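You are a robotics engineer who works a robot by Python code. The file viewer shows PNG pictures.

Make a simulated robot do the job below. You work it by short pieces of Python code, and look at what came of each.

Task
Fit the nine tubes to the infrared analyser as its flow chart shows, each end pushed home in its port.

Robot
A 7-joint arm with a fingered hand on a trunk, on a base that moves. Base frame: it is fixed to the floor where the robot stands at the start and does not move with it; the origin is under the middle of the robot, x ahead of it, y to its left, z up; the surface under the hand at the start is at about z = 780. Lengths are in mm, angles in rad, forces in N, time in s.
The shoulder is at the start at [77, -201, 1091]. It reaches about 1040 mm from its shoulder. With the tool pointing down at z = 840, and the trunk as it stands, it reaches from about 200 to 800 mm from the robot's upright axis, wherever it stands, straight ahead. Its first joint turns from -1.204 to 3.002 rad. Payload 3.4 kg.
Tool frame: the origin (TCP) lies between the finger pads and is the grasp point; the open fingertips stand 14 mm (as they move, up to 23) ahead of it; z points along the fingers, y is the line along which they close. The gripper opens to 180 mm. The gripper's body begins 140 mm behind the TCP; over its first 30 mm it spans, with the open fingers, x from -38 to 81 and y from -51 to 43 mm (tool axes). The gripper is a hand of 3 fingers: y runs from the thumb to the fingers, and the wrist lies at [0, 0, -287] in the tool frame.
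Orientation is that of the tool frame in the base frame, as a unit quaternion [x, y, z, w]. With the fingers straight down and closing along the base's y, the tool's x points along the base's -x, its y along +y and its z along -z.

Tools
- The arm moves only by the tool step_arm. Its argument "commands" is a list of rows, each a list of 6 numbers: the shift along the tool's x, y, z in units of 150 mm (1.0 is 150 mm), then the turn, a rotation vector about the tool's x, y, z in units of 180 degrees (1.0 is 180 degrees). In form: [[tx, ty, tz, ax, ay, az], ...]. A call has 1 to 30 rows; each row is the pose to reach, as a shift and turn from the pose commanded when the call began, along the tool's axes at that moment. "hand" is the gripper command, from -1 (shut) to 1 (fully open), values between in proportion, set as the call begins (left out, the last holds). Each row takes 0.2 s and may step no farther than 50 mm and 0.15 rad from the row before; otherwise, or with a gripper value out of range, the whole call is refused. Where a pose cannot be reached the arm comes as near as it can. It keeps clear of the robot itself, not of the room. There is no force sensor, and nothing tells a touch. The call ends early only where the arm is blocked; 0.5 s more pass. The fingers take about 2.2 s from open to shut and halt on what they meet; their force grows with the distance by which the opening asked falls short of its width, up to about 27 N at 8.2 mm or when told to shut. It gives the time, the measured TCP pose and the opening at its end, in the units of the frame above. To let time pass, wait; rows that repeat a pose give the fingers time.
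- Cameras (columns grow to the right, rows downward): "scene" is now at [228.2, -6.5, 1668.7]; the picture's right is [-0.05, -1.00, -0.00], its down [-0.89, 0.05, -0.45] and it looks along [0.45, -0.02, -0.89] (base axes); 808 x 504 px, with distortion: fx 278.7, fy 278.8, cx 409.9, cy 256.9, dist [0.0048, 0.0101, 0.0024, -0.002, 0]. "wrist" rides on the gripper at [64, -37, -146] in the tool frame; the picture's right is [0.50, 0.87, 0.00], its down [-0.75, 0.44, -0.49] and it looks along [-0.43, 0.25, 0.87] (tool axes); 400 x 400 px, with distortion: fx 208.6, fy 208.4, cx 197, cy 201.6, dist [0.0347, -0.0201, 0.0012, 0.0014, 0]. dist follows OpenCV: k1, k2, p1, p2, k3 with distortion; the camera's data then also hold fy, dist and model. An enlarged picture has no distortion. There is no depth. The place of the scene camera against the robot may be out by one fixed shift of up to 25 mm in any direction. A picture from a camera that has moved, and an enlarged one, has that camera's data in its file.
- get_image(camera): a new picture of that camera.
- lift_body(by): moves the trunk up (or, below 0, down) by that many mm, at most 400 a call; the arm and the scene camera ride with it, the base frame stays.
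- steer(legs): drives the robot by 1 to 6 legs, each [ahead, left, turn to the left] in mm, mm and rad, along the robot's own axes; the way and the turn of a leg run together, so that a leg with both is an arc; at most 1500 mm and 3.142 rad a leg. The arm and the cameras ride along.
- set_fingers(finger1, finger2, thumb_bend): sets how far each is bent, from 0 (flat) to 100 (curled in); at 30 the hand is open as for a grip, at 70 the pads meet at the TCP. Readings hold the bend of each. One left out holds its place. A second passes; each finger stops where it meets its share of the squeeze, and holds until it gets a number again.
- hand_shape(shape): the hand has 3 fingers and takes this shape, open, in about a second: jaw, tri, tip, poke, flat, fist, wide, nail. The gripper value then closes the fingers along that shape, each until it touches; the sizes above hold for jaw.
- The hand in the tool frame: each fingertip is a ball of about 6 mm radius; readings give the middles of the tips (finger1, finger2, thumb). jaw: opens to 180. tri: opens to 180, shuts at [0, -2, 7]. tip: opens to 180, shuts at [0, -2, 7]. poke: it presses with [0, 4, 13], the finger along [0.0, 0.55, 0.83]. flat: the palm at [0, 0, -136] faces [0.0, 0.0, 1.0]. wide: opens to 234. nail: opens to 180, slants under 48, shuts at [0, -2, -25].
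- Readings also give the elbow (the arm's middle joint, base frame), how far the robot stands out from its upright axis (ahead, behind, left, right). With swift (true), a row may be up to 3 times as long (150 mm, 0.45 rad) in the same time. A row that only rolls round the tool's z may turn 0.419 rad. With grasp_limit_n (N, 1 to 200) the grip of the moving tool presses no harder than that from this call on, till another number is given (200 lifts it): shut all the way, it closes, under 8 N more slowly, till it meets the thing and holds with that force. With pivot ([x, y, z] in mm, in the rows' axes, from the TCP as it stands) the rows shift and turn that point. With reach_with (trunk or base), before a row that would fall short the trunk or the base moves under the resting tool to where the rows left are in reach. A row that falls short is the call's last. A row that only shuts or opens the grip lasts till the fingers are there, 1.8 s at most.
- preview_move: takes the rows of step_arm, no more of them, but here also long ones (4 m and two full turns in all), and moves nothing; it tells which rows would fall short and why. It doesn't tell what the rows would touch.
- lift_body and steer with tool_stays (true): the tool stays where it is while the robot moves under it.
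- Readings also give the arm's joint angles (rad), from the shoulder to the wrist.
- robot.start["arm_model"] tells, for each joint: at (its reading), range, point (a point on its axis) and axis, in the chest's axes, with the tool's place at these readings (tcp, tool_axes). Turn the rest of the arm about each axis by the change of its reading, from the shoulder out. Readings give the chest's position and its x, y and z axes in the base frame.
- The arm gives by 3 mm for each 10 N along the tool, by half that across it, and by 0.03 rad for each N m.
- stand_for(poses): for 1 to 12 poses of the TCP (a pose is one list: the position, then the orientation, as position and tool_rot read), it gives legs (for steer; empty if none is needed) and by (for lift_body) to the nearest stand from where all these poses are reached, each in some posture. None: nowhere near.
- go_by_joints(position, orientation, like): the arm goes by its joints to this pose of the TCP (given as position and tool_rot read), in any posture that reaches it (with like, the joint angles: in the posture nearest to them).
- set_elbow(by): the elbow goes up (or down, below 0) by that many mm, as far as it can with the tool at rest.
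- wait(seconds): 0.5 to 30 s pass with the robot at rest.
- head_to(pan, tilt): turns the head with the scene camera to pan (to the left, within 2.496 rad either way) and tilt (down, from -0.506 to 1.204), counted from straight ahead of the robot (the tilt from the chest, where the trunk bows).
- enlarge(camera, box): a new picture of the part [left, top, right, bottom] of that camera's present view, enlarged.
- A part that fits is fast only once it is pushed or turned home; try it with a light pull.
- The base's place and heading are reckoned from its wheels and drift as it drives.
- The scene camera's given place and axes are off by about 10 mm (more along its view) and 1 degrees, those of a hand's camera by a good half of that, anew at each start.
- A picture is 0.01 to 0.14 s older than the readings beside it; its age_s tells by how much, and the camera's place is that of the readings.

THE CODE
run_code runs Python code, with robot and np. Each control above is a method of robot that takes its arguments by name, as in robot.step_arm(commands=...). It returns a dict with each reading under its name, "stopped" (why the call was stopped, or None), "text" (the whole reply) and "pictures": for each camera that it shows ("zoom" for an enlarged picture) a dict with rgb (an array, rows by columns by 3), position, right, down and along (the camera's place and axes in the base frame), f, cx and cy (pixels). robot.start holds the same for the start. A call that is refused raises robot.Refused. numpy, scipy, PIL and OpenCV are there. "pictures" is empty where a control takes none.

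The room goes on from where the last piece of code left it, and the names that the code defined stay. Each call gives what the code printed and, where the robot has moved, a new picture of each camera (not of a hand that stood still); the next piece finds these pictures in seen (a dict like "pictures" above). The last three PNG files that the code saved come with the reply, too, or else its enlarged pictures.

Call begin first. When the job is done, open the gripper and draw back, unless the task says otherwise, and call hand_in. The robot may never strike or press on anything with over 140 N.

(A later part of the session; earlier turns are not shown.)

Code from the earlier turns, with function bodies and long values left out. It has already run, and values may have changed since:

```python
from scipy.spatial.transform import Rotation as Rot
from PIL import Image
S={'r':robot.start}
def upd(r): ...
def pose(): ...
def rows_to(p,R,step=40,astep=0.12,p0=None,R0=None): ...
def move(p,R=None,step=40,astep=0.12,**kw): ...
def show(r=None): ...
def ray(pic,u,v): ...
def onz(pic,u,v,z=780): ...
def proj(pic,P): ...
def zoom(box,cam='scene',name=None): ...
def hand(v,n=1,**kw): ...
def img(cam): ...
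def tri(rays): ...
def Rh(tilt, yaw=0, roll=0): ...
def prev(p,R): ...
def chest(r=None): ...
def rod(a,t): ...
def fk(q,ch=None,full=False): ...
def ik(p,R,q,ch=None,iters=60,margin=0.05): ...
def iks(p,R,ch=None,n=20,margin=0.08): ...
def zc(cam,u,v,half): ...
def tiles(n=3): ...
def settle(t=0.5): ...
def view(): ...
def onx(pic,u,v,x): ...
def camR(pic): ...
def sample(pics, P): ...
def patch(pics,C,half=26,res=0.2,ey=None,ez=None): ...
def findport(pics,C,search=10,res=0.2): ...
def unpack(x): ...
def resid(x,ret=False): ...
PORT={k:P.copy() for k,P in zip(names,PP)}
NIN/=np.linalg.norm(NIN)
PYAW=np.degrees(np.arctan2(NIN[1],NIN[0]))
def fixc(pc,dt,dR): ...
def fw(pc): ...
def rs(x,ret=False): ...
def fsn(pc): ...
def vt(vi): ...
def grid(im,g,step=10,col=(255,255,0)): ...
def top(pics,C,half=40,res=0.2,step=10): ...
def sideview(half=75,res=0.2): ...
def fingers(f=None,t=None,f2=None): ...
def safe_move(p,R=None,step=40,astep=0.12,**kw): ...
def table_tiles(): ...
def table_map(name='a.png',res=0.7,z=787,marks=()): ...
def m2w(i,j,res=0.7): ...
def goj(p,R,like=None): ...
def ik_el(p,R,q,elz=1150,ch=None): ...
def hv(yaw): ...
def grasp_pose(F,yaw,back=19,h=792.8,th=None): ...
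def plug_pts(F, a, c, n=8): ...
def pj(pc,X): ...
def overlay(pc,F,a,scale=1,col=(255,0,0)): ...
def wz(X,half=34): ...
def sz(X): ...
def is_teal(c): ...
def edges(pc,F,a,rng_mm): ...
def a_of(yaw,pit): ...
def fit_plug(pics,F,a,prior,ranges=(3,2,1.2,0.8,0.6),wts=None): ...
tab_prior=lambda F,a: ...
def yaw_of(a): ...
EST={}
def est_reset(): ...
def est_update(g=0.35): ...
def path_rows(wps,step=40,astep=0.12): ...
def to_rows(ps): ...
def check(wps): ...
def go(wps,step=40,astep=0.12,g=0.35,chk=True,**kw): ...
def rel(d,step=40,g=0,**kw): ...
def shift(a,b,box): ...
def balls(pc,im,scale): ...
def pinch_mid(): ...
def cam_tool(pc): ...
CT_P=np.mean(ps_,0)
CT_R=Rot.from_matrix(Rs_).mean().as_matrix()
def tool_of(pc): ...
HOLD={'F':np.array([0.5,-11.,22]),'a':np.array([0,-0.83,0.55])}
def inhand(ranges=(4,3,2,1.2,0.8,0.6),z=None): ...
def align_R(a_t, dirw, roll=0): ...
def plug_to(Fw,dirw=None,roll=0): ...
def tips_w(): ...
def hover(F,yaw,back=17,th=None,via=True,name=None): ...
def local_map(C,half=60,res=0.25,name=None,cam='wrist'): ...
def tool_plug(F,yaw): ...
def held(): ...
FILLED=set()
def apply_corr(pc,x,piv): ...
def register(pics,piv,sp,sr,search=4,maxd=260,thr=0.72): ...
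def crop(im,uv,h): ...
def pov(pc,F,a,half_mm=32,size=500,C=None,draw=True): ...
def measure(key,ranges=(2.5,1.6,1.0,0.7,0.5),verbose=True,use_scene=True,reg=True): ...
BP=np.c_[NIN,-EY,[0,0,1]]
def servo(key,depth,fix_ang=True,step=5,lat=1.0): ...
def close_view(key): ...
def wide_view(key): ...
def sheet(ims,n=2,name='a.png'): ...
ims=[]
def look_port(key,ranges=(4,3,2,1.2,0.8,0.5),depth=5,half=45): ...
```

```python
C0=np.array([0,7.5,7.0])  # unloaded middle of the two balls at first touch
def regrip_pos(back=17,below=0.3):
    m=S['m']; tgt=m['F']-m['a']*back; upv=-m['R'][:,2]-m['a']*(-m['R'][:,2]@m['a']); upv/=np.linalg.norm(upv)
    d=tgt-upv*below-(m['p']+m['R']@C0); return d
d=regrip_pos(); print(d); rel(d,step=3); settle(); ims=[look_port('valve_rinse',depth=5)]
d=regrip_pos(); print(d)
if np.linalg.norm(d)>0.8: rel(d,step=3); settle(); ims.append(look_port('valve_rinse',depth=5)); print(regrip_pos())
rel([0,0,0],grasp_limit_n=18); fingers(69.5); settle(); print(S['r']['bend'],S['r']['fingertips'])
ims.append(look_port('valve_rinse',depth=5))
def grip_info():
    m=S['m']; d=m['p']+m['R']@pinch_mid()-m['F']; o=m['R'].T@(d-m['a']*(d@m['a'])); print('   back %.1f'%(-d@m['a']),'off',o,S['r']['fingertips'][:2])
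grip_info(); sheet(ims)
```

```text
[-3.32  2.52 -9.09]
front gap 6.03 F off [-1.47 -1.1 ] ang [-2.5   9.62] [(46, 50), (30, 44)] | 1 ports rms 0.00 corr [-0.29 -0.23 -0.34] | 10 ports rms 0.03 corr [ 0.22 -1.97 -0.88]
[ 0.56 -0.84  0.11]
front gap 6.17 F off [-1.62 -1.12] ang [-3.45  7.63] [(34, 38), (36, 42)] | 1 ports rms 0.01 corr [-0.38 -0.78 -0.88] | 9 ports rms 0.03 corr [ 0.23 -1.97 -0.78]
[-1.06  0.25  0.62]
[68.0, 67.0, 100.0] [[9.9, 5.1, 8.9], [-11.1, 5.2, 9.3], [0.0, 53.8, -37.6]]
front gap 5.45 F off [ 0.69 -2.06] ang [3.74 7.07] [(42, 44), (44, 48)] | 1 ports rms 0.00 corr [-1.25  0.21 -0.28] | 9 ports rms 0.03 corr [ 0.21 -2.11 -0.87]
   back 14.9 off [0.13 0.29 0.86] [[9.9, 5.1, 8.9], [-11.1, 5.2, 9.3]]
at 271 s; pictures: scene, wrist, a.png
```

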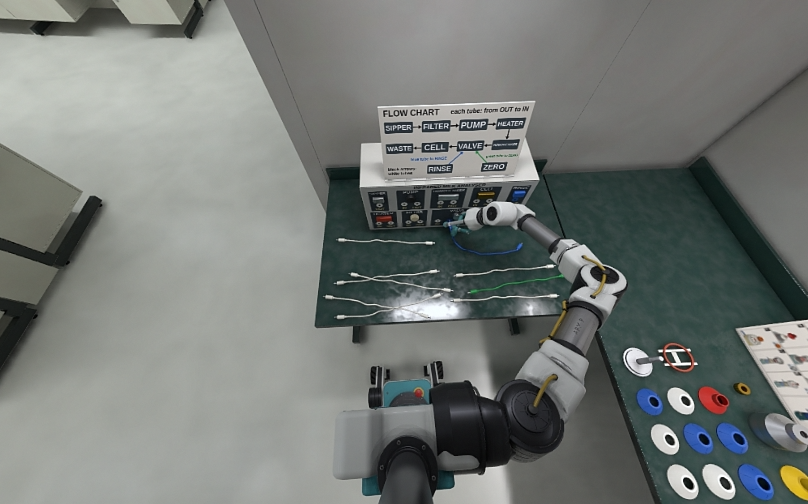

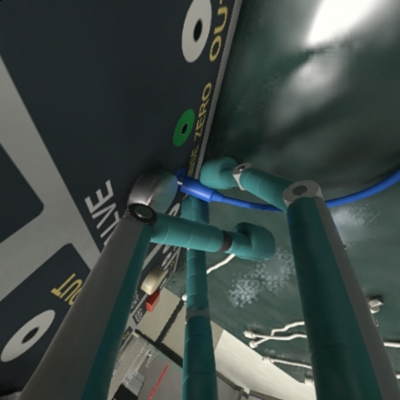

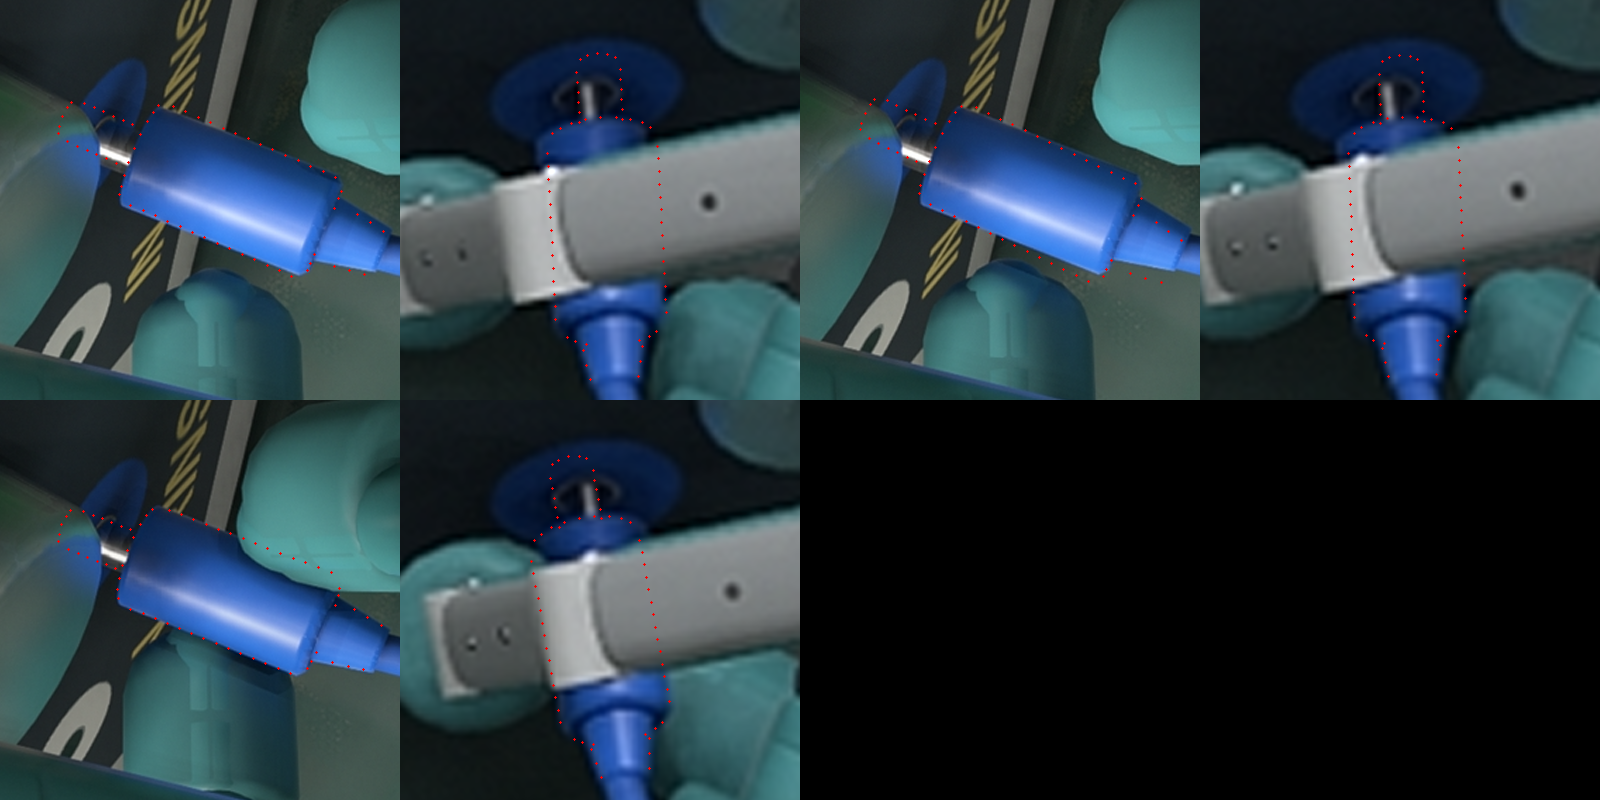

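```python
def sync_hold():
    m=S['m']; HOLD['F'],HOLD['a']=m['R'].T@(m['F']-m['p']),m['R'].T@m['a']
sync_hold(); servo('valve_rinse',11-S['m']['gap']+1,step=2)
ims=[look_port('valve_rinse',depth=[5,7])]; grip_info()
for i in range(3):
    rel(NIN*2.2,step=1.2); settle(); dp=11-S['m']['gap']; ims.append(look_port('valve_rinse',depth=[dp,min(11,dp+2)],ranges=(2.5,1.6,1,0.6))); grip_info()
    if S['m']['gap']<0.6: break
sheet(ims)
```

```text
front gap 2.83 F off [-0.32  0.46] ang [-0.84 -0.03] [(30, 30), (39, 48)] | 1 ports rms 0.01 corr [-0.15 -0.47 -0.38] | 9 ports rms 0.03 corr [ 0.17 -2.04 -0.78]
   back 14.7 off [-0.8   0.33  0.38] [[9.2, 4.3, 9.2], [-12.7, 5.0, 8.9]]
front gap 0.74 F off [-0.11  0.49] ang [-0.94  0.03] [(28, 31), (39, 46)] | 1 ports rms 0.00 corr [-0.48  0.48  0.11] | 9 ports rms 0.03 corr [ 0.21 -2.05 -0.77]
   back 14.8 off [-0.7   0.23  0.16] [[9.2, 4.3, 9.2], [-12.7, 5.0, 8.9]]
front gap -0.39 F off [ 0.05 -0.77] ang [1.07 1.3 ] [(27, 27), (39, 51)] | 1 ports rms 0.01 corr [1.31 0.03 0.38] | 9 ports rms 0.03 corr [ 0.14 -2.08 -0.74]
   back 14.8 off [-0.26  0.79  1.93] [[11.3, 4.8, 8.7], [-11.9, 6.3, 8.8]]
at 276 s; pictures: scene, wrist, a.png
```

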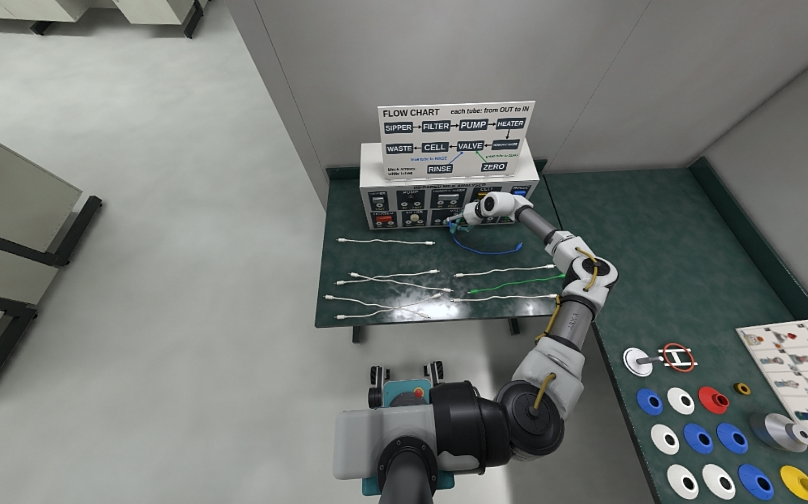

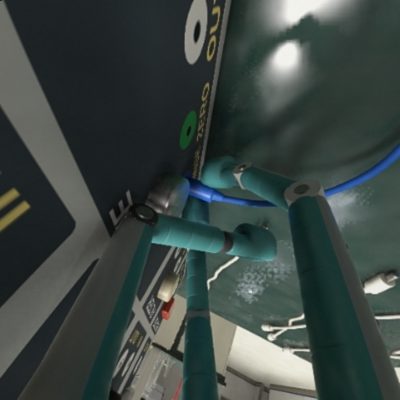

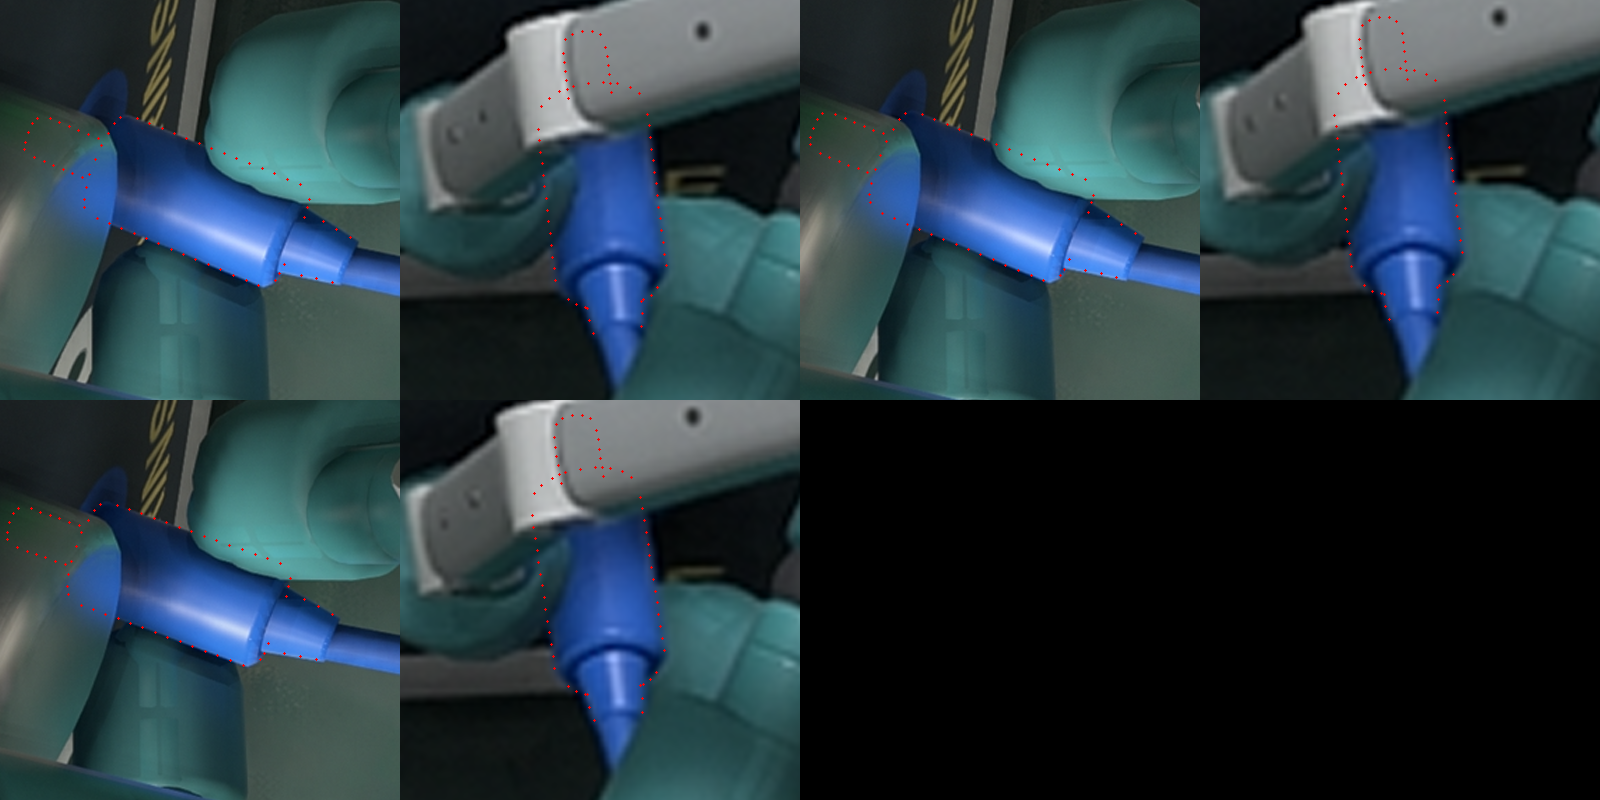

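```python
def clear():
    p,R=EST['p'],EST['R']; f=lambda X:(PORT['valve_rinse']-(p+R@np.array(X,float)))@NIN
    return dict(cam=round(f(CT_P)),knuckle=round(f([0,-33,-62])-8),palm=round(f([0,-45,-140])),wrist=round(f([0,0,-287])))
print(clear())
rel(NIN*1.5,step=1); settle(); ims=[look_port('valve_rinse',depth=11,ranges=(2.5,1.6,1,0.6))]; grip_info()
for i in range(3):
    rel(-NIN*1.7,step=1); settle(); ims.append(look_port('valve_rinse',depth=[11,9.5],ranges=(2.5,1.6,1,0.6))); grip_info()
sheet(ims)
```

```text
{'cam': 44, 'knuckle': -5, 'palm': 19, 'wrist': 111}
front gap 0.10 F off [ 0.22 -0.09] ang [-0.67  2.32] [(28, 28), (37, 47)] | 1 ports rms 0.01 corr [-0.76 -0.23 -0.46] | 9 ports rms 0.03 corr [ 0.23 -2.12 -0.88]
   back 16.0 off [ 0.44 -0.06  0.18] [[9.5, 5.4, 8.0], [-10.2, 7.2, 9.1]]
front gap 0.54 F off [ 0.48 -0.28] ang [-1.12  1.88] [(29, 29), (36, 42)] | 1 ports rms 0.01 corr [-0.73 -0.19 -0.42] | 9 ports rms 0.03 corr [ 0.24 -2.07 -0.85]
   back 16.0 off [ 0.47 -0.08  0.11] [[9.5, 5.4, 8.0], [-10.2, 7.2, 9.1]]
front gap 0.53 F off [-0.16 -0.37] ang [0.82 2.78] [(32, 32), (37, 48)] | 1 ports rms 0.00 corr [-0.71  0.28 -0.06] | 9 ports rms 0.03 corr [ 0.28 -2.05 -0.79]
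   back 14.5 off [-0.43  0.25  0.37] [[11.0, 4.8, 8.3], [-11.6, 4.6, 8.5]]
front gap 0.77 F off [0.41 0.18] ang [-1.61 -0.9 ] [(28, 31), (38, 45)] | 1 ports rms 0.01 corr [-0.78 -0.2  -0.45] | 9 ports rms 0.03 corr [ 0.27 -2.07 -0.79]
   back 16.2 off [-0.1   0.1   0.19] [[8.5, 3.9, 8.2], [-12.9, 5.5, 9.0]]
at 283 s; pictures: scene, wrist, a.png
```

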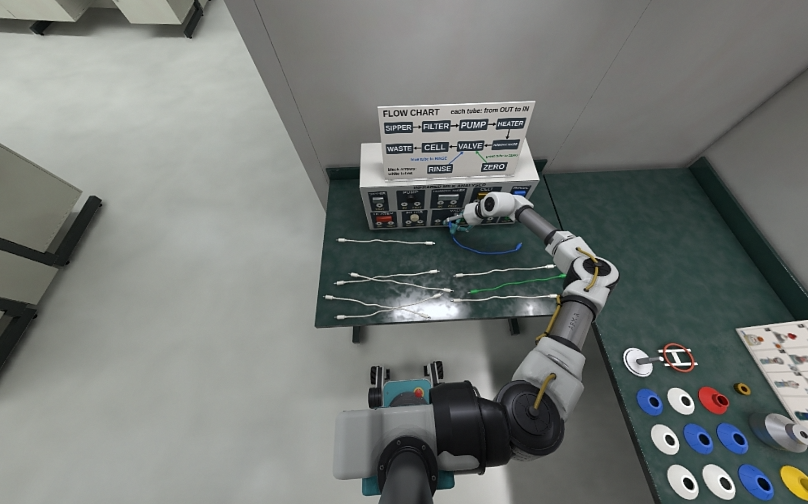

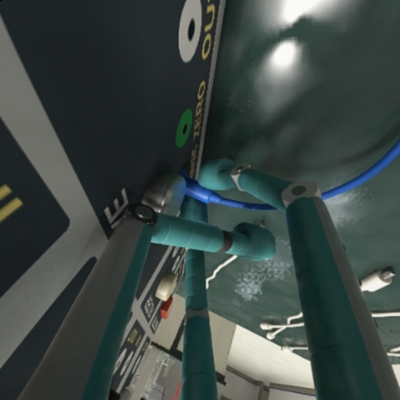

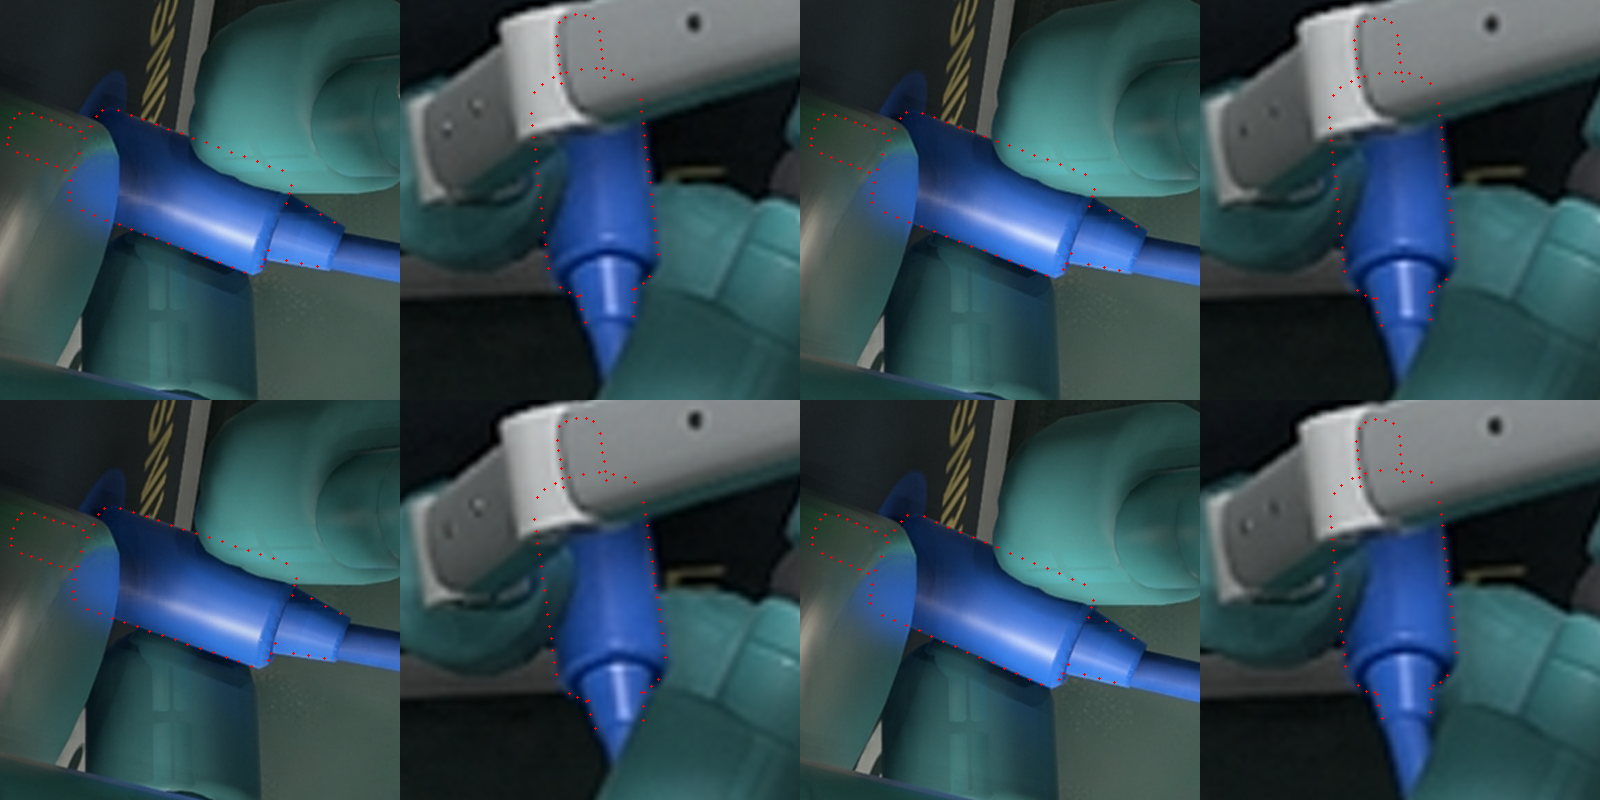

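```python
# lean the hand back about the pinch while re-seating
def about_pinch(deg,adv=0):
    c=EST['p']+EST['R']@pinch_mid(); dR=Rot.from_rotvec(EST['R'][:,0]*np.radians(deg)).as_matrix()
    return (c+NIN*adv+dR@(EST['p']-c),dR@EST['R'])
tilt=lambda R:np.degrees(np.arcsin(R[:,2]@NIN))
print(tilt(EST['R']),tilt(about_pinch(5)[1]),pose()[0]-EST['p'])
rel(NIN*3,step=1); settle(); ims=[look_port('valve_rinse',depth=11,ranges=(2.5,1.6,1,0.6))]; grip_info()
fingers(64.5); settle(); ims.append(look_port('valve_rinse',depth=11,ranges=(2.5,1.6,1,0.6)))
up=-EST['R'][:,2]
go([(EST['p']+up*20-NIN*10,None,8),(EST['p']+up*30-NIN*60,None,15)],chk=False); settle()
ims.append(look_port('valve_rinse',depth=11,ranges=(2.5,1.6,1,0.6),half=34))
m=S['m']; ims.append(np.hstack([pov(pc,m['F'],m['a'],26,400,PORT['valve_rinse']-NIN*10,False) for pc in m['pics']]))
sheet(ims); FILLED.add('valve_rinse')
```

```text
20.12926598352512 24.96306347609229 [ 0.33  0.7  -0.85]
front gap 0.03 F off [0.32 0.21] ang [-2.05 -1.17] [(28, 29), (38, 48)] | 1 ports rms 0.00 corr [-1.1   0.12 -0.24] | 9 ports rms 0.03 corr [ 0.19 -2.01 -0.73]
   back 14.7 off [ 0.61 -0.12  0.04] [[9.3, 4.1, 7.8], [-11.4, 5.0, 8.5]]
front gap 1.76 F off [-0.04 -0.32] ang [-0.55  4.84] [(40, 40), (36, 42)] | 1 ports rms 0.01 corr [-1.2  -0.03 -0.39] | 9 ports rms 0.03 corr [ 0.18 -2.02 -0.72]
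front gap 2.00 F off [ 0.08 -0.5 ] ang [0.   4.17] [(45, 45), (50, 53)] | 2 ports rms 0.02 corr [-0.82 -0.21 -0.12] | 11 ports rms 0.03 corr [ 0.11 -2.05 -0.35]
at 290 s; pictures: scene, wrist, a.png
```

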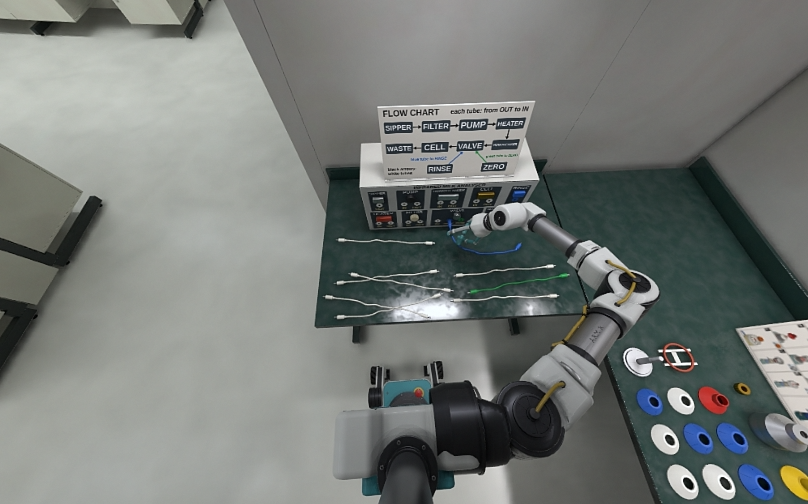

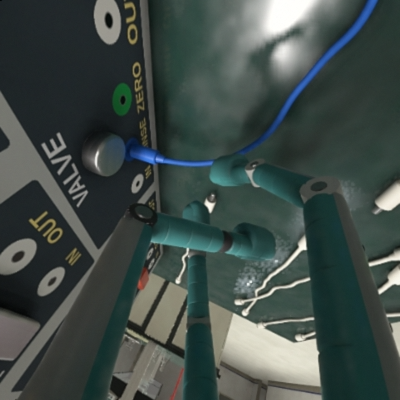

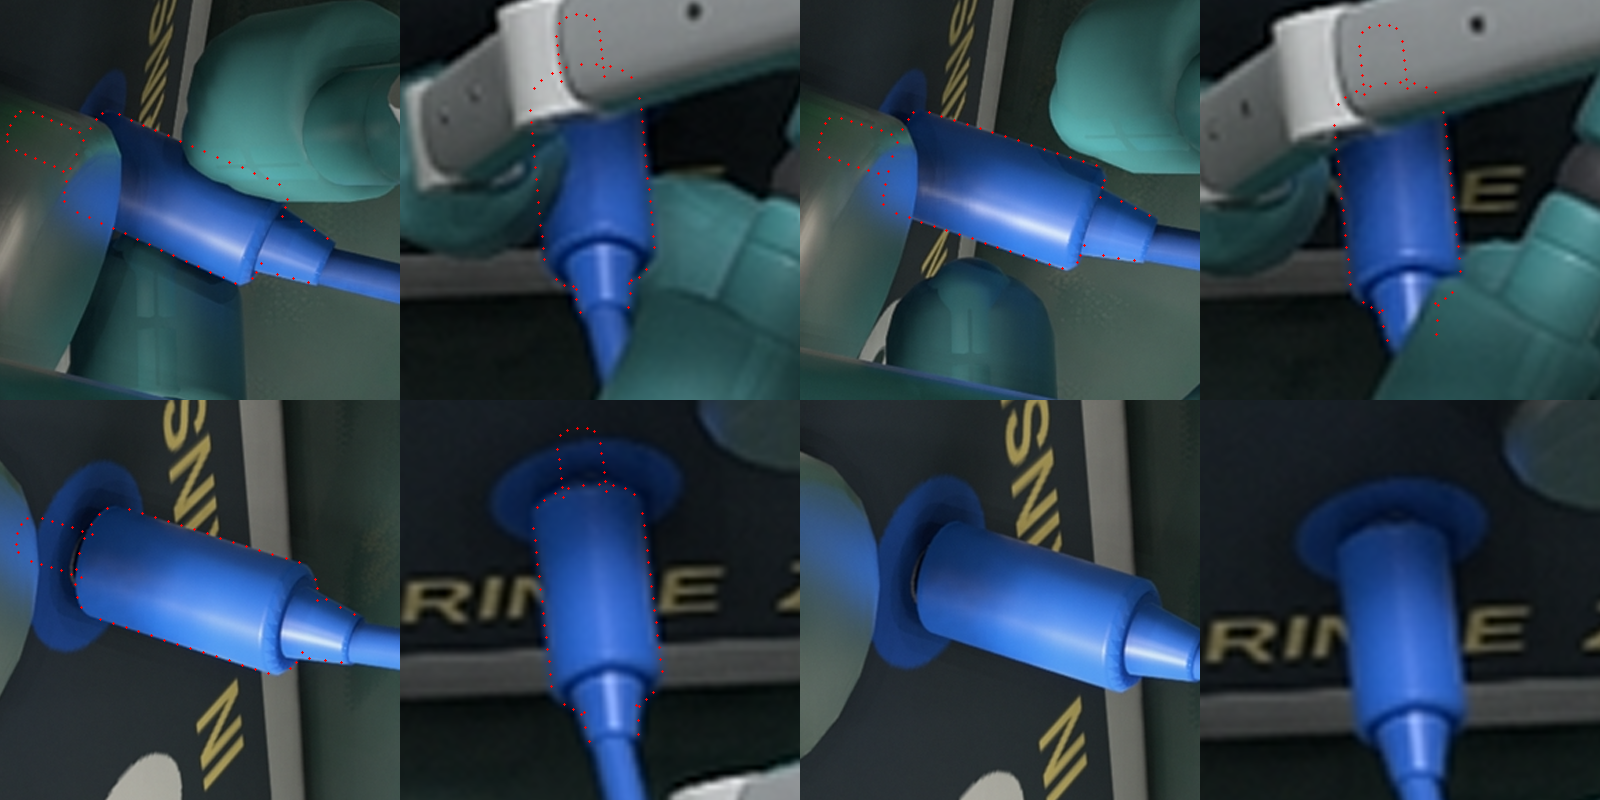

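```python
def port_R(th,roll): return Rot.from_rotvec(np.radians(roll)*NIN).as_matrix()@Rh(th,PYAW)
Rp=port_R(38,30); m=S['m']; c=m['F']-m['a']*19
pp=c-Rp@C0; up=np.cross(Rp[:,0],NIN); print(up)
go([(pp+up*25-NIN*8,Rp,15),(pp+up*8,Rp,6)],g=0.3); settle(); est_update(0.3)
ims=[look_port('valve_rinse',depth=9)]; d=regrip_pos(19); print(d); rel(d,step=3); settle()
ims.append(look_port('valve_rinse',depth=9)); d=regrip_pos(19); print(d,clear())
if np.linalg.norm(d)>0.9: rel(d); settle()
rel([0,0,0],grasp_limit_n=22); fingers(70); settle(); ims.append(look_port('valve_rinse',depth=[9,11])); grip_info()
sheet(ims)
```

```text
[-0.01 -0.5   0.87]
front gap 1.97 F off [ 0.15 -0.7 ] ang [0.9  3.41] [(47, 47), (30, 38)] | 2 ports rms 0.01 corr [0.42 0.29 0.04] | 11 ports rms 0.03 corr [ 0.22 -2.11 -0.84]
[ 1.06  4.06 -7.47]
front gap 2.09 F off [ 0.07 -0.37] ang [-0.31  4.33] [(48, 48), (44, 52)] | 1 ports rms 0.00 corr [ 0.39 -0.51 -0.05] | 11 ports rms 0.04 corr [ 0.13 -2.07 -0.33]
[ 0.13  1.09 -0.01] {'cam': 80, 'knuckle': 23, 'palm': 70, 'wrist': 196}
front gap -0.23 F off [-0.36 -0.15] ang [0.05 1.17] [(37, 38), (37, 44)] | 1 ports rms 0.00 corr [-0.36  0.65  0.14] | 11 ports rms 0.03 corr [ 0.23 -2.1  -0.92]
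   back 17.9 off [0.24 1.3  1.72] [[11.2, 5.1, 8.4], [-9.9, 3.9, 9.3]]
at 298 s; pictures: scene, wrist, a.png
```

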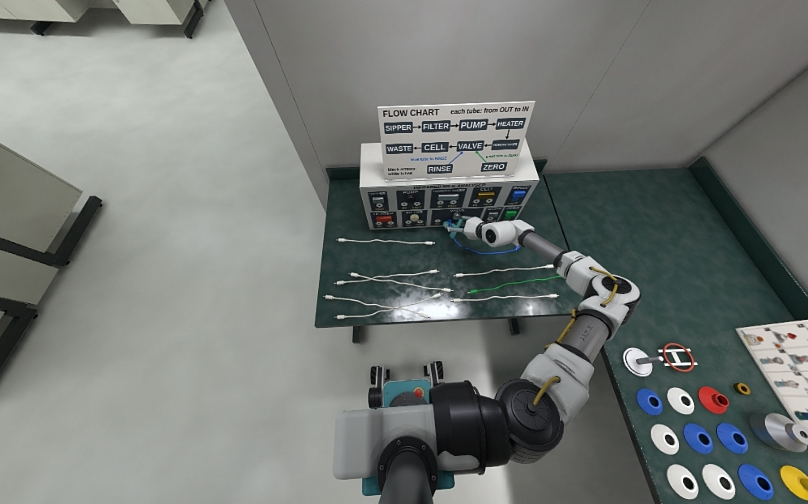

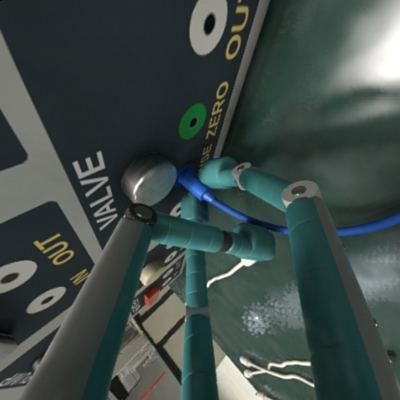

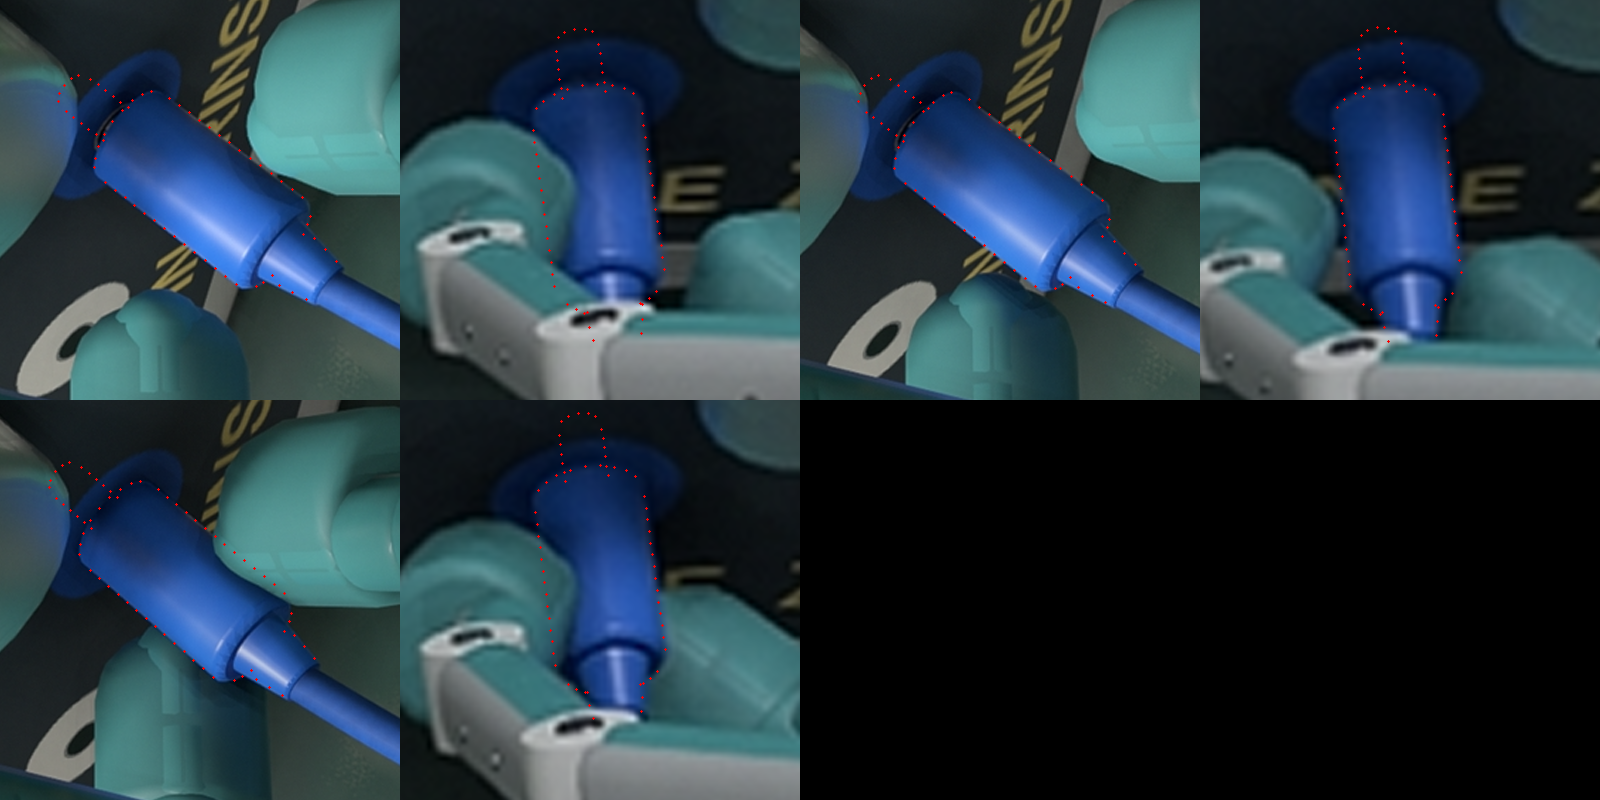

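```python
ims=[]
for i in range(3):
    rel(NIN*2+(up*0.7 if i==0 else 0),step=1); settle(); ims.append(look_port('valve_rinse',depth=[11,12.5],ranges=(2.5,1.6,1,0.6))); grip_info(); print('   arm give',BP.T@(S['m']['p']-EST['p']))
    if not held(): break
sheet(ims)
```

```text
front gap 0.47 F off [0.  0.4] ang [-0.43  0.01] [(39, 41), (39, 42)] | 1 ports rms 0.01 corr [ 0.   -0.93 -0.64] | 11 ports rms 0.03 corr [ 0.25 -2.02 -0.93]
   back 17.4 off [0.27 0.68 0.88] [[10.7, 5.7, 8.9], [-11.2, 4.6, 9.5]]
   arm give [-2.58 -0.19  1.05]
front gap 0.15 F off [-0.05  0.09] ang [-0.49  0.32] [(40, 42), (37, 44)] | 1 ports rms 0.01 corr [-0.2  -0.39 -0.51] | 11 ports rms 0.04 corr [ 0.12 -2.14 -0.38]
   back 17.3 off [-0.06  1.58  2.08] [[9.4, 7.0, 9.1], [-9.8, 6.2, 9.3]]
   arm give [-3.04  0.43  0.31]
at 301 s; pictures: scene, wrist, a.png
```

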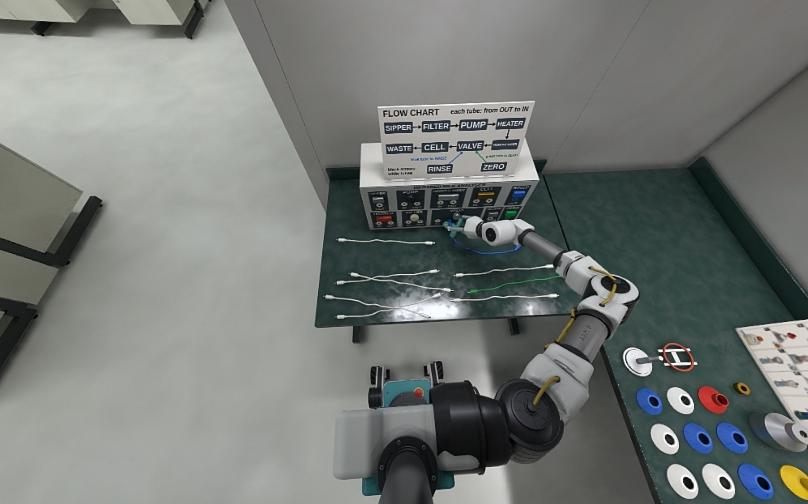

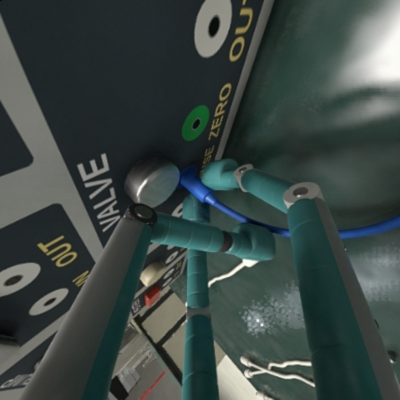

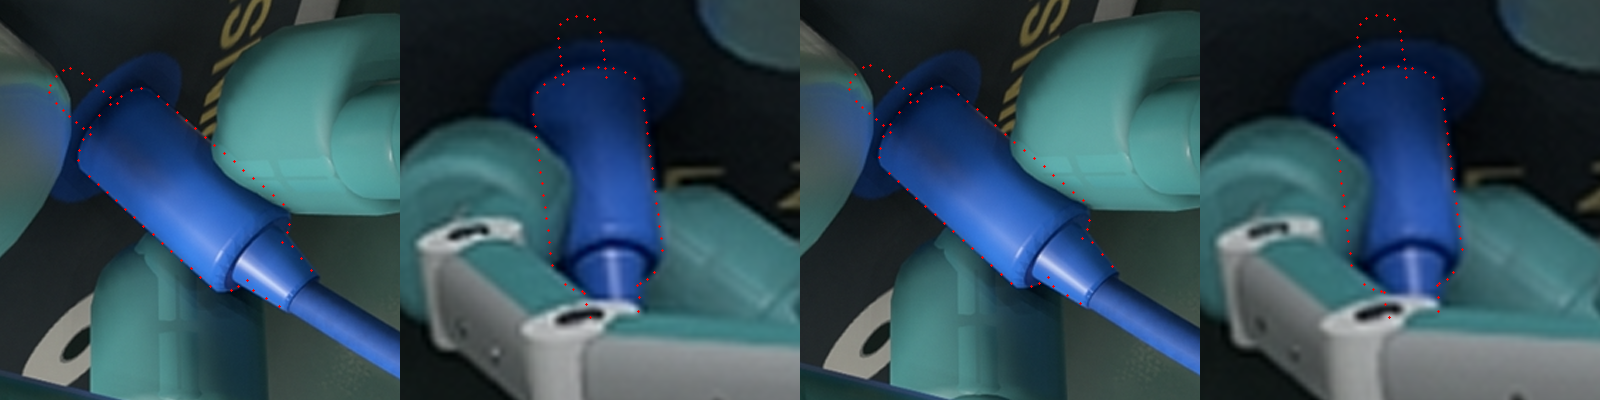

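```python
fingers(64.5); settle(); ims=[look_port('valve_rinse',depth=[9.5,11],ranges=(2.5,1.6,1,0.6))]; print(S['r']['fingertips'],BP.T@(S['m']['p']-EST['p']))
go([(EST['p']+up*22-NIN*10,None,8),(EST['p']+up*30-NIN*40,None,15)],chk=False); settle(3)
ims.append(look_port('valve_rinse',depth=[9.5,11],ranges=(2.5,1.6,1,0.6),half=34))
m=S['m']; ims.append(np.hstack([pov(pc,m['F'],m['a'],26,400,PORT['valve_rinse']-NIN*10,False) for pc in m['pics']]))
sheet(ims)
```

```text
front gap 0.28 F off [-0.01  0.11] ang [0.01 0.  ] [(46, 46), (44, 49)] | 1 ports rms 0.00 corr [-0.28  0.28  0.  ] | 11 ports rms 0.03 corr [ 0.27 -2.07 -0.83]
[[17.2, 10.1, 7.0], [-17.3, 9.9, 7.9], [-0.3, 53.9, -37.4]] [-0.02  0.26 -0.13]
front gap 0.24 F off [ 0.1  -0.17] ang [ 0.47 -0.93] [(46, 49), (40, 41)] | 2 ports rms 0.01 corr [-0.55  0.21 -1.3 ] | 12 ports rms 0.03 corr [ 0.12 -2.14 -0.43]
at 307 s; pictures: scene, wrist, a.png
```

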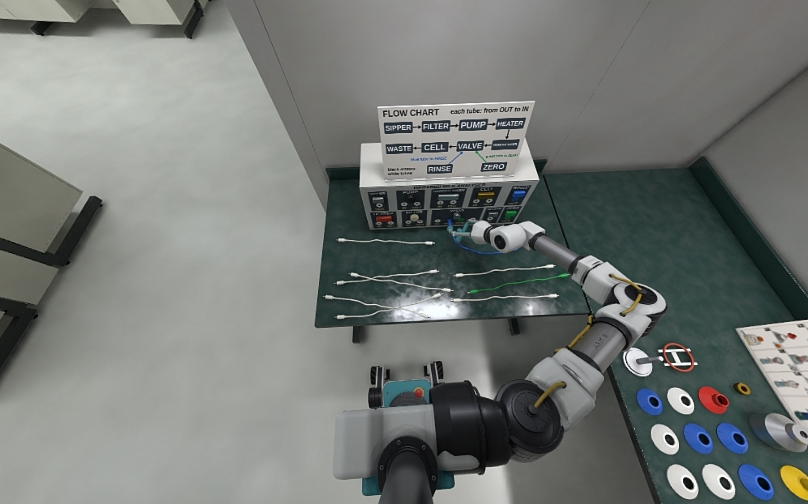

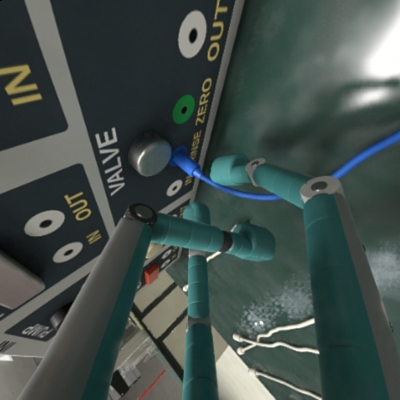

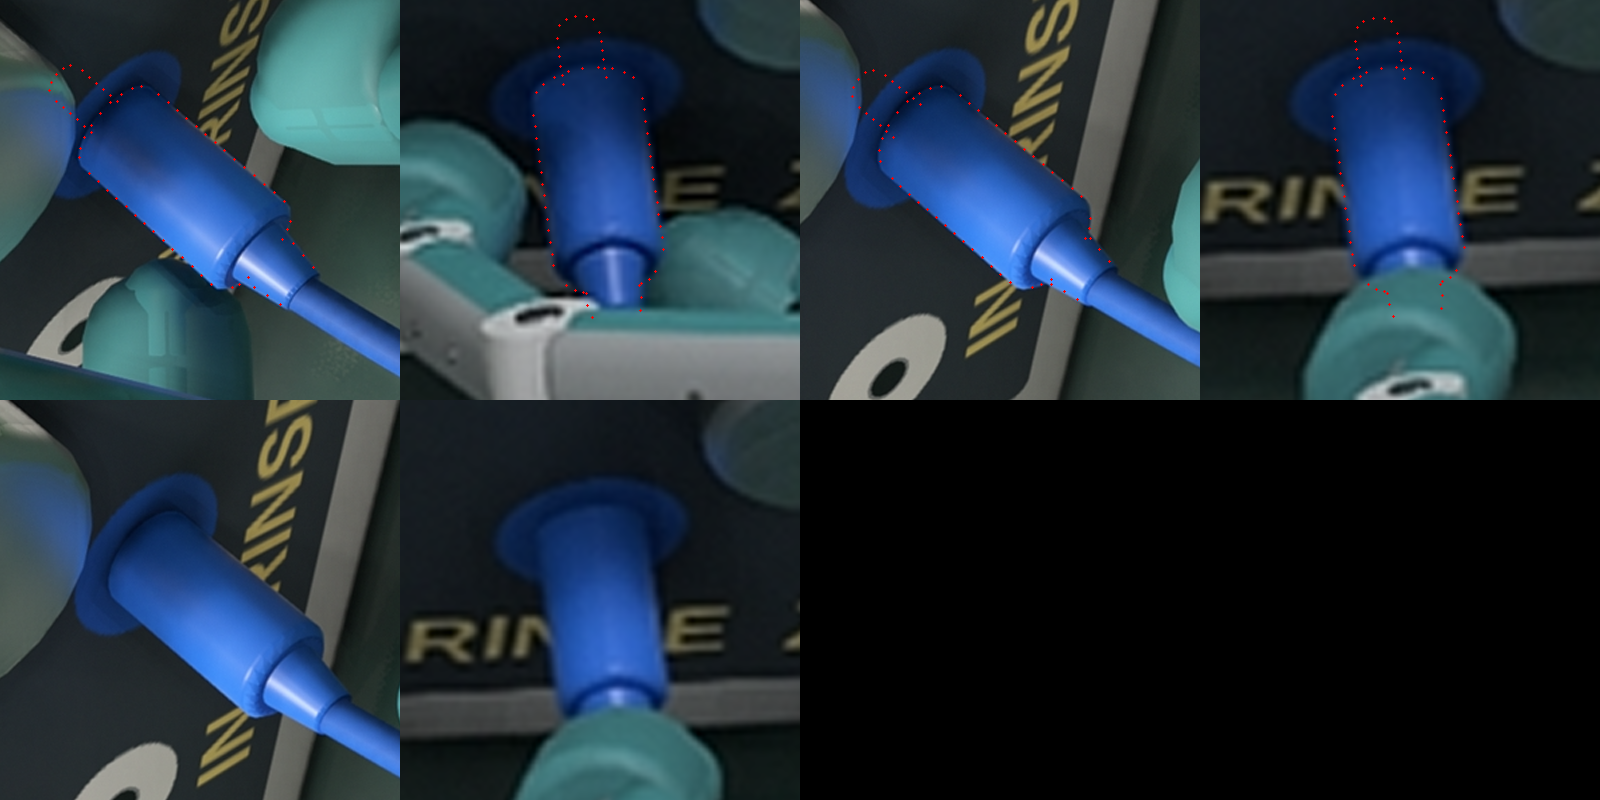

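```python
def hand_caps(p,R,fat=False):
    t=np.array(S['r']['fingertips']); caps=[]
    for k,u in enumerate(([0.866,0.5],[-0.866,0.5])):
        dr=np.hypot(*t[k][:2])-15; P=lambda r,z:np.array([u[0]*r,u[1]*r,z])
        caps+=[(P(33,-140),P(58+0.5*dr,-68),9.5),(P(58+0.5*dr,-68),P(42+0.9*dr,-17),9.5),(P(42+0.9*dr,-17),P(32+dr,-7),8)]
        if fat: caps+=[(P(30+dr,1),P(22+dr,10),12)]
    caps+=[(np.array([0,-33,-140.]),np.array([0,-33,-62.]),9),(np.array([0,-33,-62.]),np.array([0,20,-45.]),9),(np.array([0,32,-35.]),np.array([0,47,-30.]),12.5)]
    if fat: caps+=[(np.array([0,0,-165.]),np.array([0,0,-290.]),50)]
    return [(p+R@a,p+R@b,r) for a,b,r in caps]
def occluded(c,X,caps):
    D=X-c; L=np.linalg.norm(D,axis=1); D=D/L[:,None]; occ=np.zeros(len(X),bool)
    for a,b,r in caps:
        Q=a+np.linspace(0,1,int(np.linalg.norm(b-a)/3)+2)[:,None]*(b-a)-c
        s=D@Q.T; d2=(Q*Q).sum(1)[None,:]-s*s
        occ|=((d2<r*r)&(s<L[:,None]-2)&(s>20)).any(1)
    return occ
_edges0=edges
def edges(pc,F,a,rng_mm):
    e,n,ppm,ok,tg=_edges0(pc,F,a,rng_mm); X=plug_pts(F,a,pc['position'])[0]
    if pc.get('caps'): ok=ok&~occluded(pc['position'],X,pc['caps'])
    ok=ok&((X-PORT['waste'])@NIN<-0.2 if not pc.get('tool') else True)
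    return e,n,ppm,ok,tg
def cam_tool(pc):
    q=dict(pc); q['position']=CT_P; q['right'],q['down'],q['along']=CT_R.T; q['tool']=True; return q
def visibility(key,roll,th=32,dist=20):
    R=port_R(th,roll); F=PORT[key]-NIN*dist; p=F-NIN*16-R@C0; c=S['tl'][0]['position']
    X,N,tg=plug_pts(F,NIN,c); v=~occluded(c,X,hand_caps(p,R,True)); front=((X-F)@NIN>-8)
    return '%d/%d'%((v&front).sum(),v.sum())
for k in ['heater_in','filter_in','valve_in','valve_out','zero','sipper','pump_out','homog_out','cell_out','rinse']:
    print(k,[visibility(k,r) for r in (10,20,25,30,35,40,50)])
PARK=(np.array([470,-330,1030.]),Rh(38,20))
go([(EST['p']+[-30,0,80],None),PARK]); settle(); show(); _=table_map()
```

```text
heater_in ['0/0', '0/0', '20/26', '34/45', '34/47', '34/46', '34/44']
filter_in ['0/0', '30/36', '34/46', '34/46', '34/46', '34/45', '34/40']
valve_in ['18/24', '34/47', '34/48', '34/47', '34/45', '34/42', '30/33']
valve_out ['34/49', '34/49', '34/48', '34/45', '34/41', '31/35', '29/33']
zero ['34/52', '34/48', '34/46', '33/39', '31/36', '30/33', '28/36']
sipper ['0/0', '0/0', '18/19', '33/34', '34/36', '34/37', '34/36']
pump_out ['0/0', '33/34', '34/35', '34/37', '34/38', '34/36', '32/35']
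homog_out ['34/36', '34/39', '34/39', '34/38', '34/37', '32/34', '28/36']
cell_out ['34/42', '34/41', '34/39', '34/37', '31/34', '30/33', '25/35']
rinse ['34/46', '34/42', '34/39', '31/34', '30/33', '29/35', '21/32']
t 310.7
position [468.7, -327.4, 1028.1]
tool_rot [0.775, -0.542, 0.186, -0.266]
grip_width 50.4
bend [64.0, 64.0, 100.0]
fingertips [[17.2, 10.1, 7.0], [-17.3, 9.9, 7.9], [-0.3, 53.9, -37.4]]
joint angles [1.379, 1.73, -1.452, 1.494, -1.098, 0.944, -0.752]
elbow [-50.9, -320.4, 1264.5]
robot x, y, heading [-52.3, 261.6, -0.001]
trunk travel left (down, up) [-363.0, 179.0]
at 311 s; pictures: scene, wrist, a.png
```

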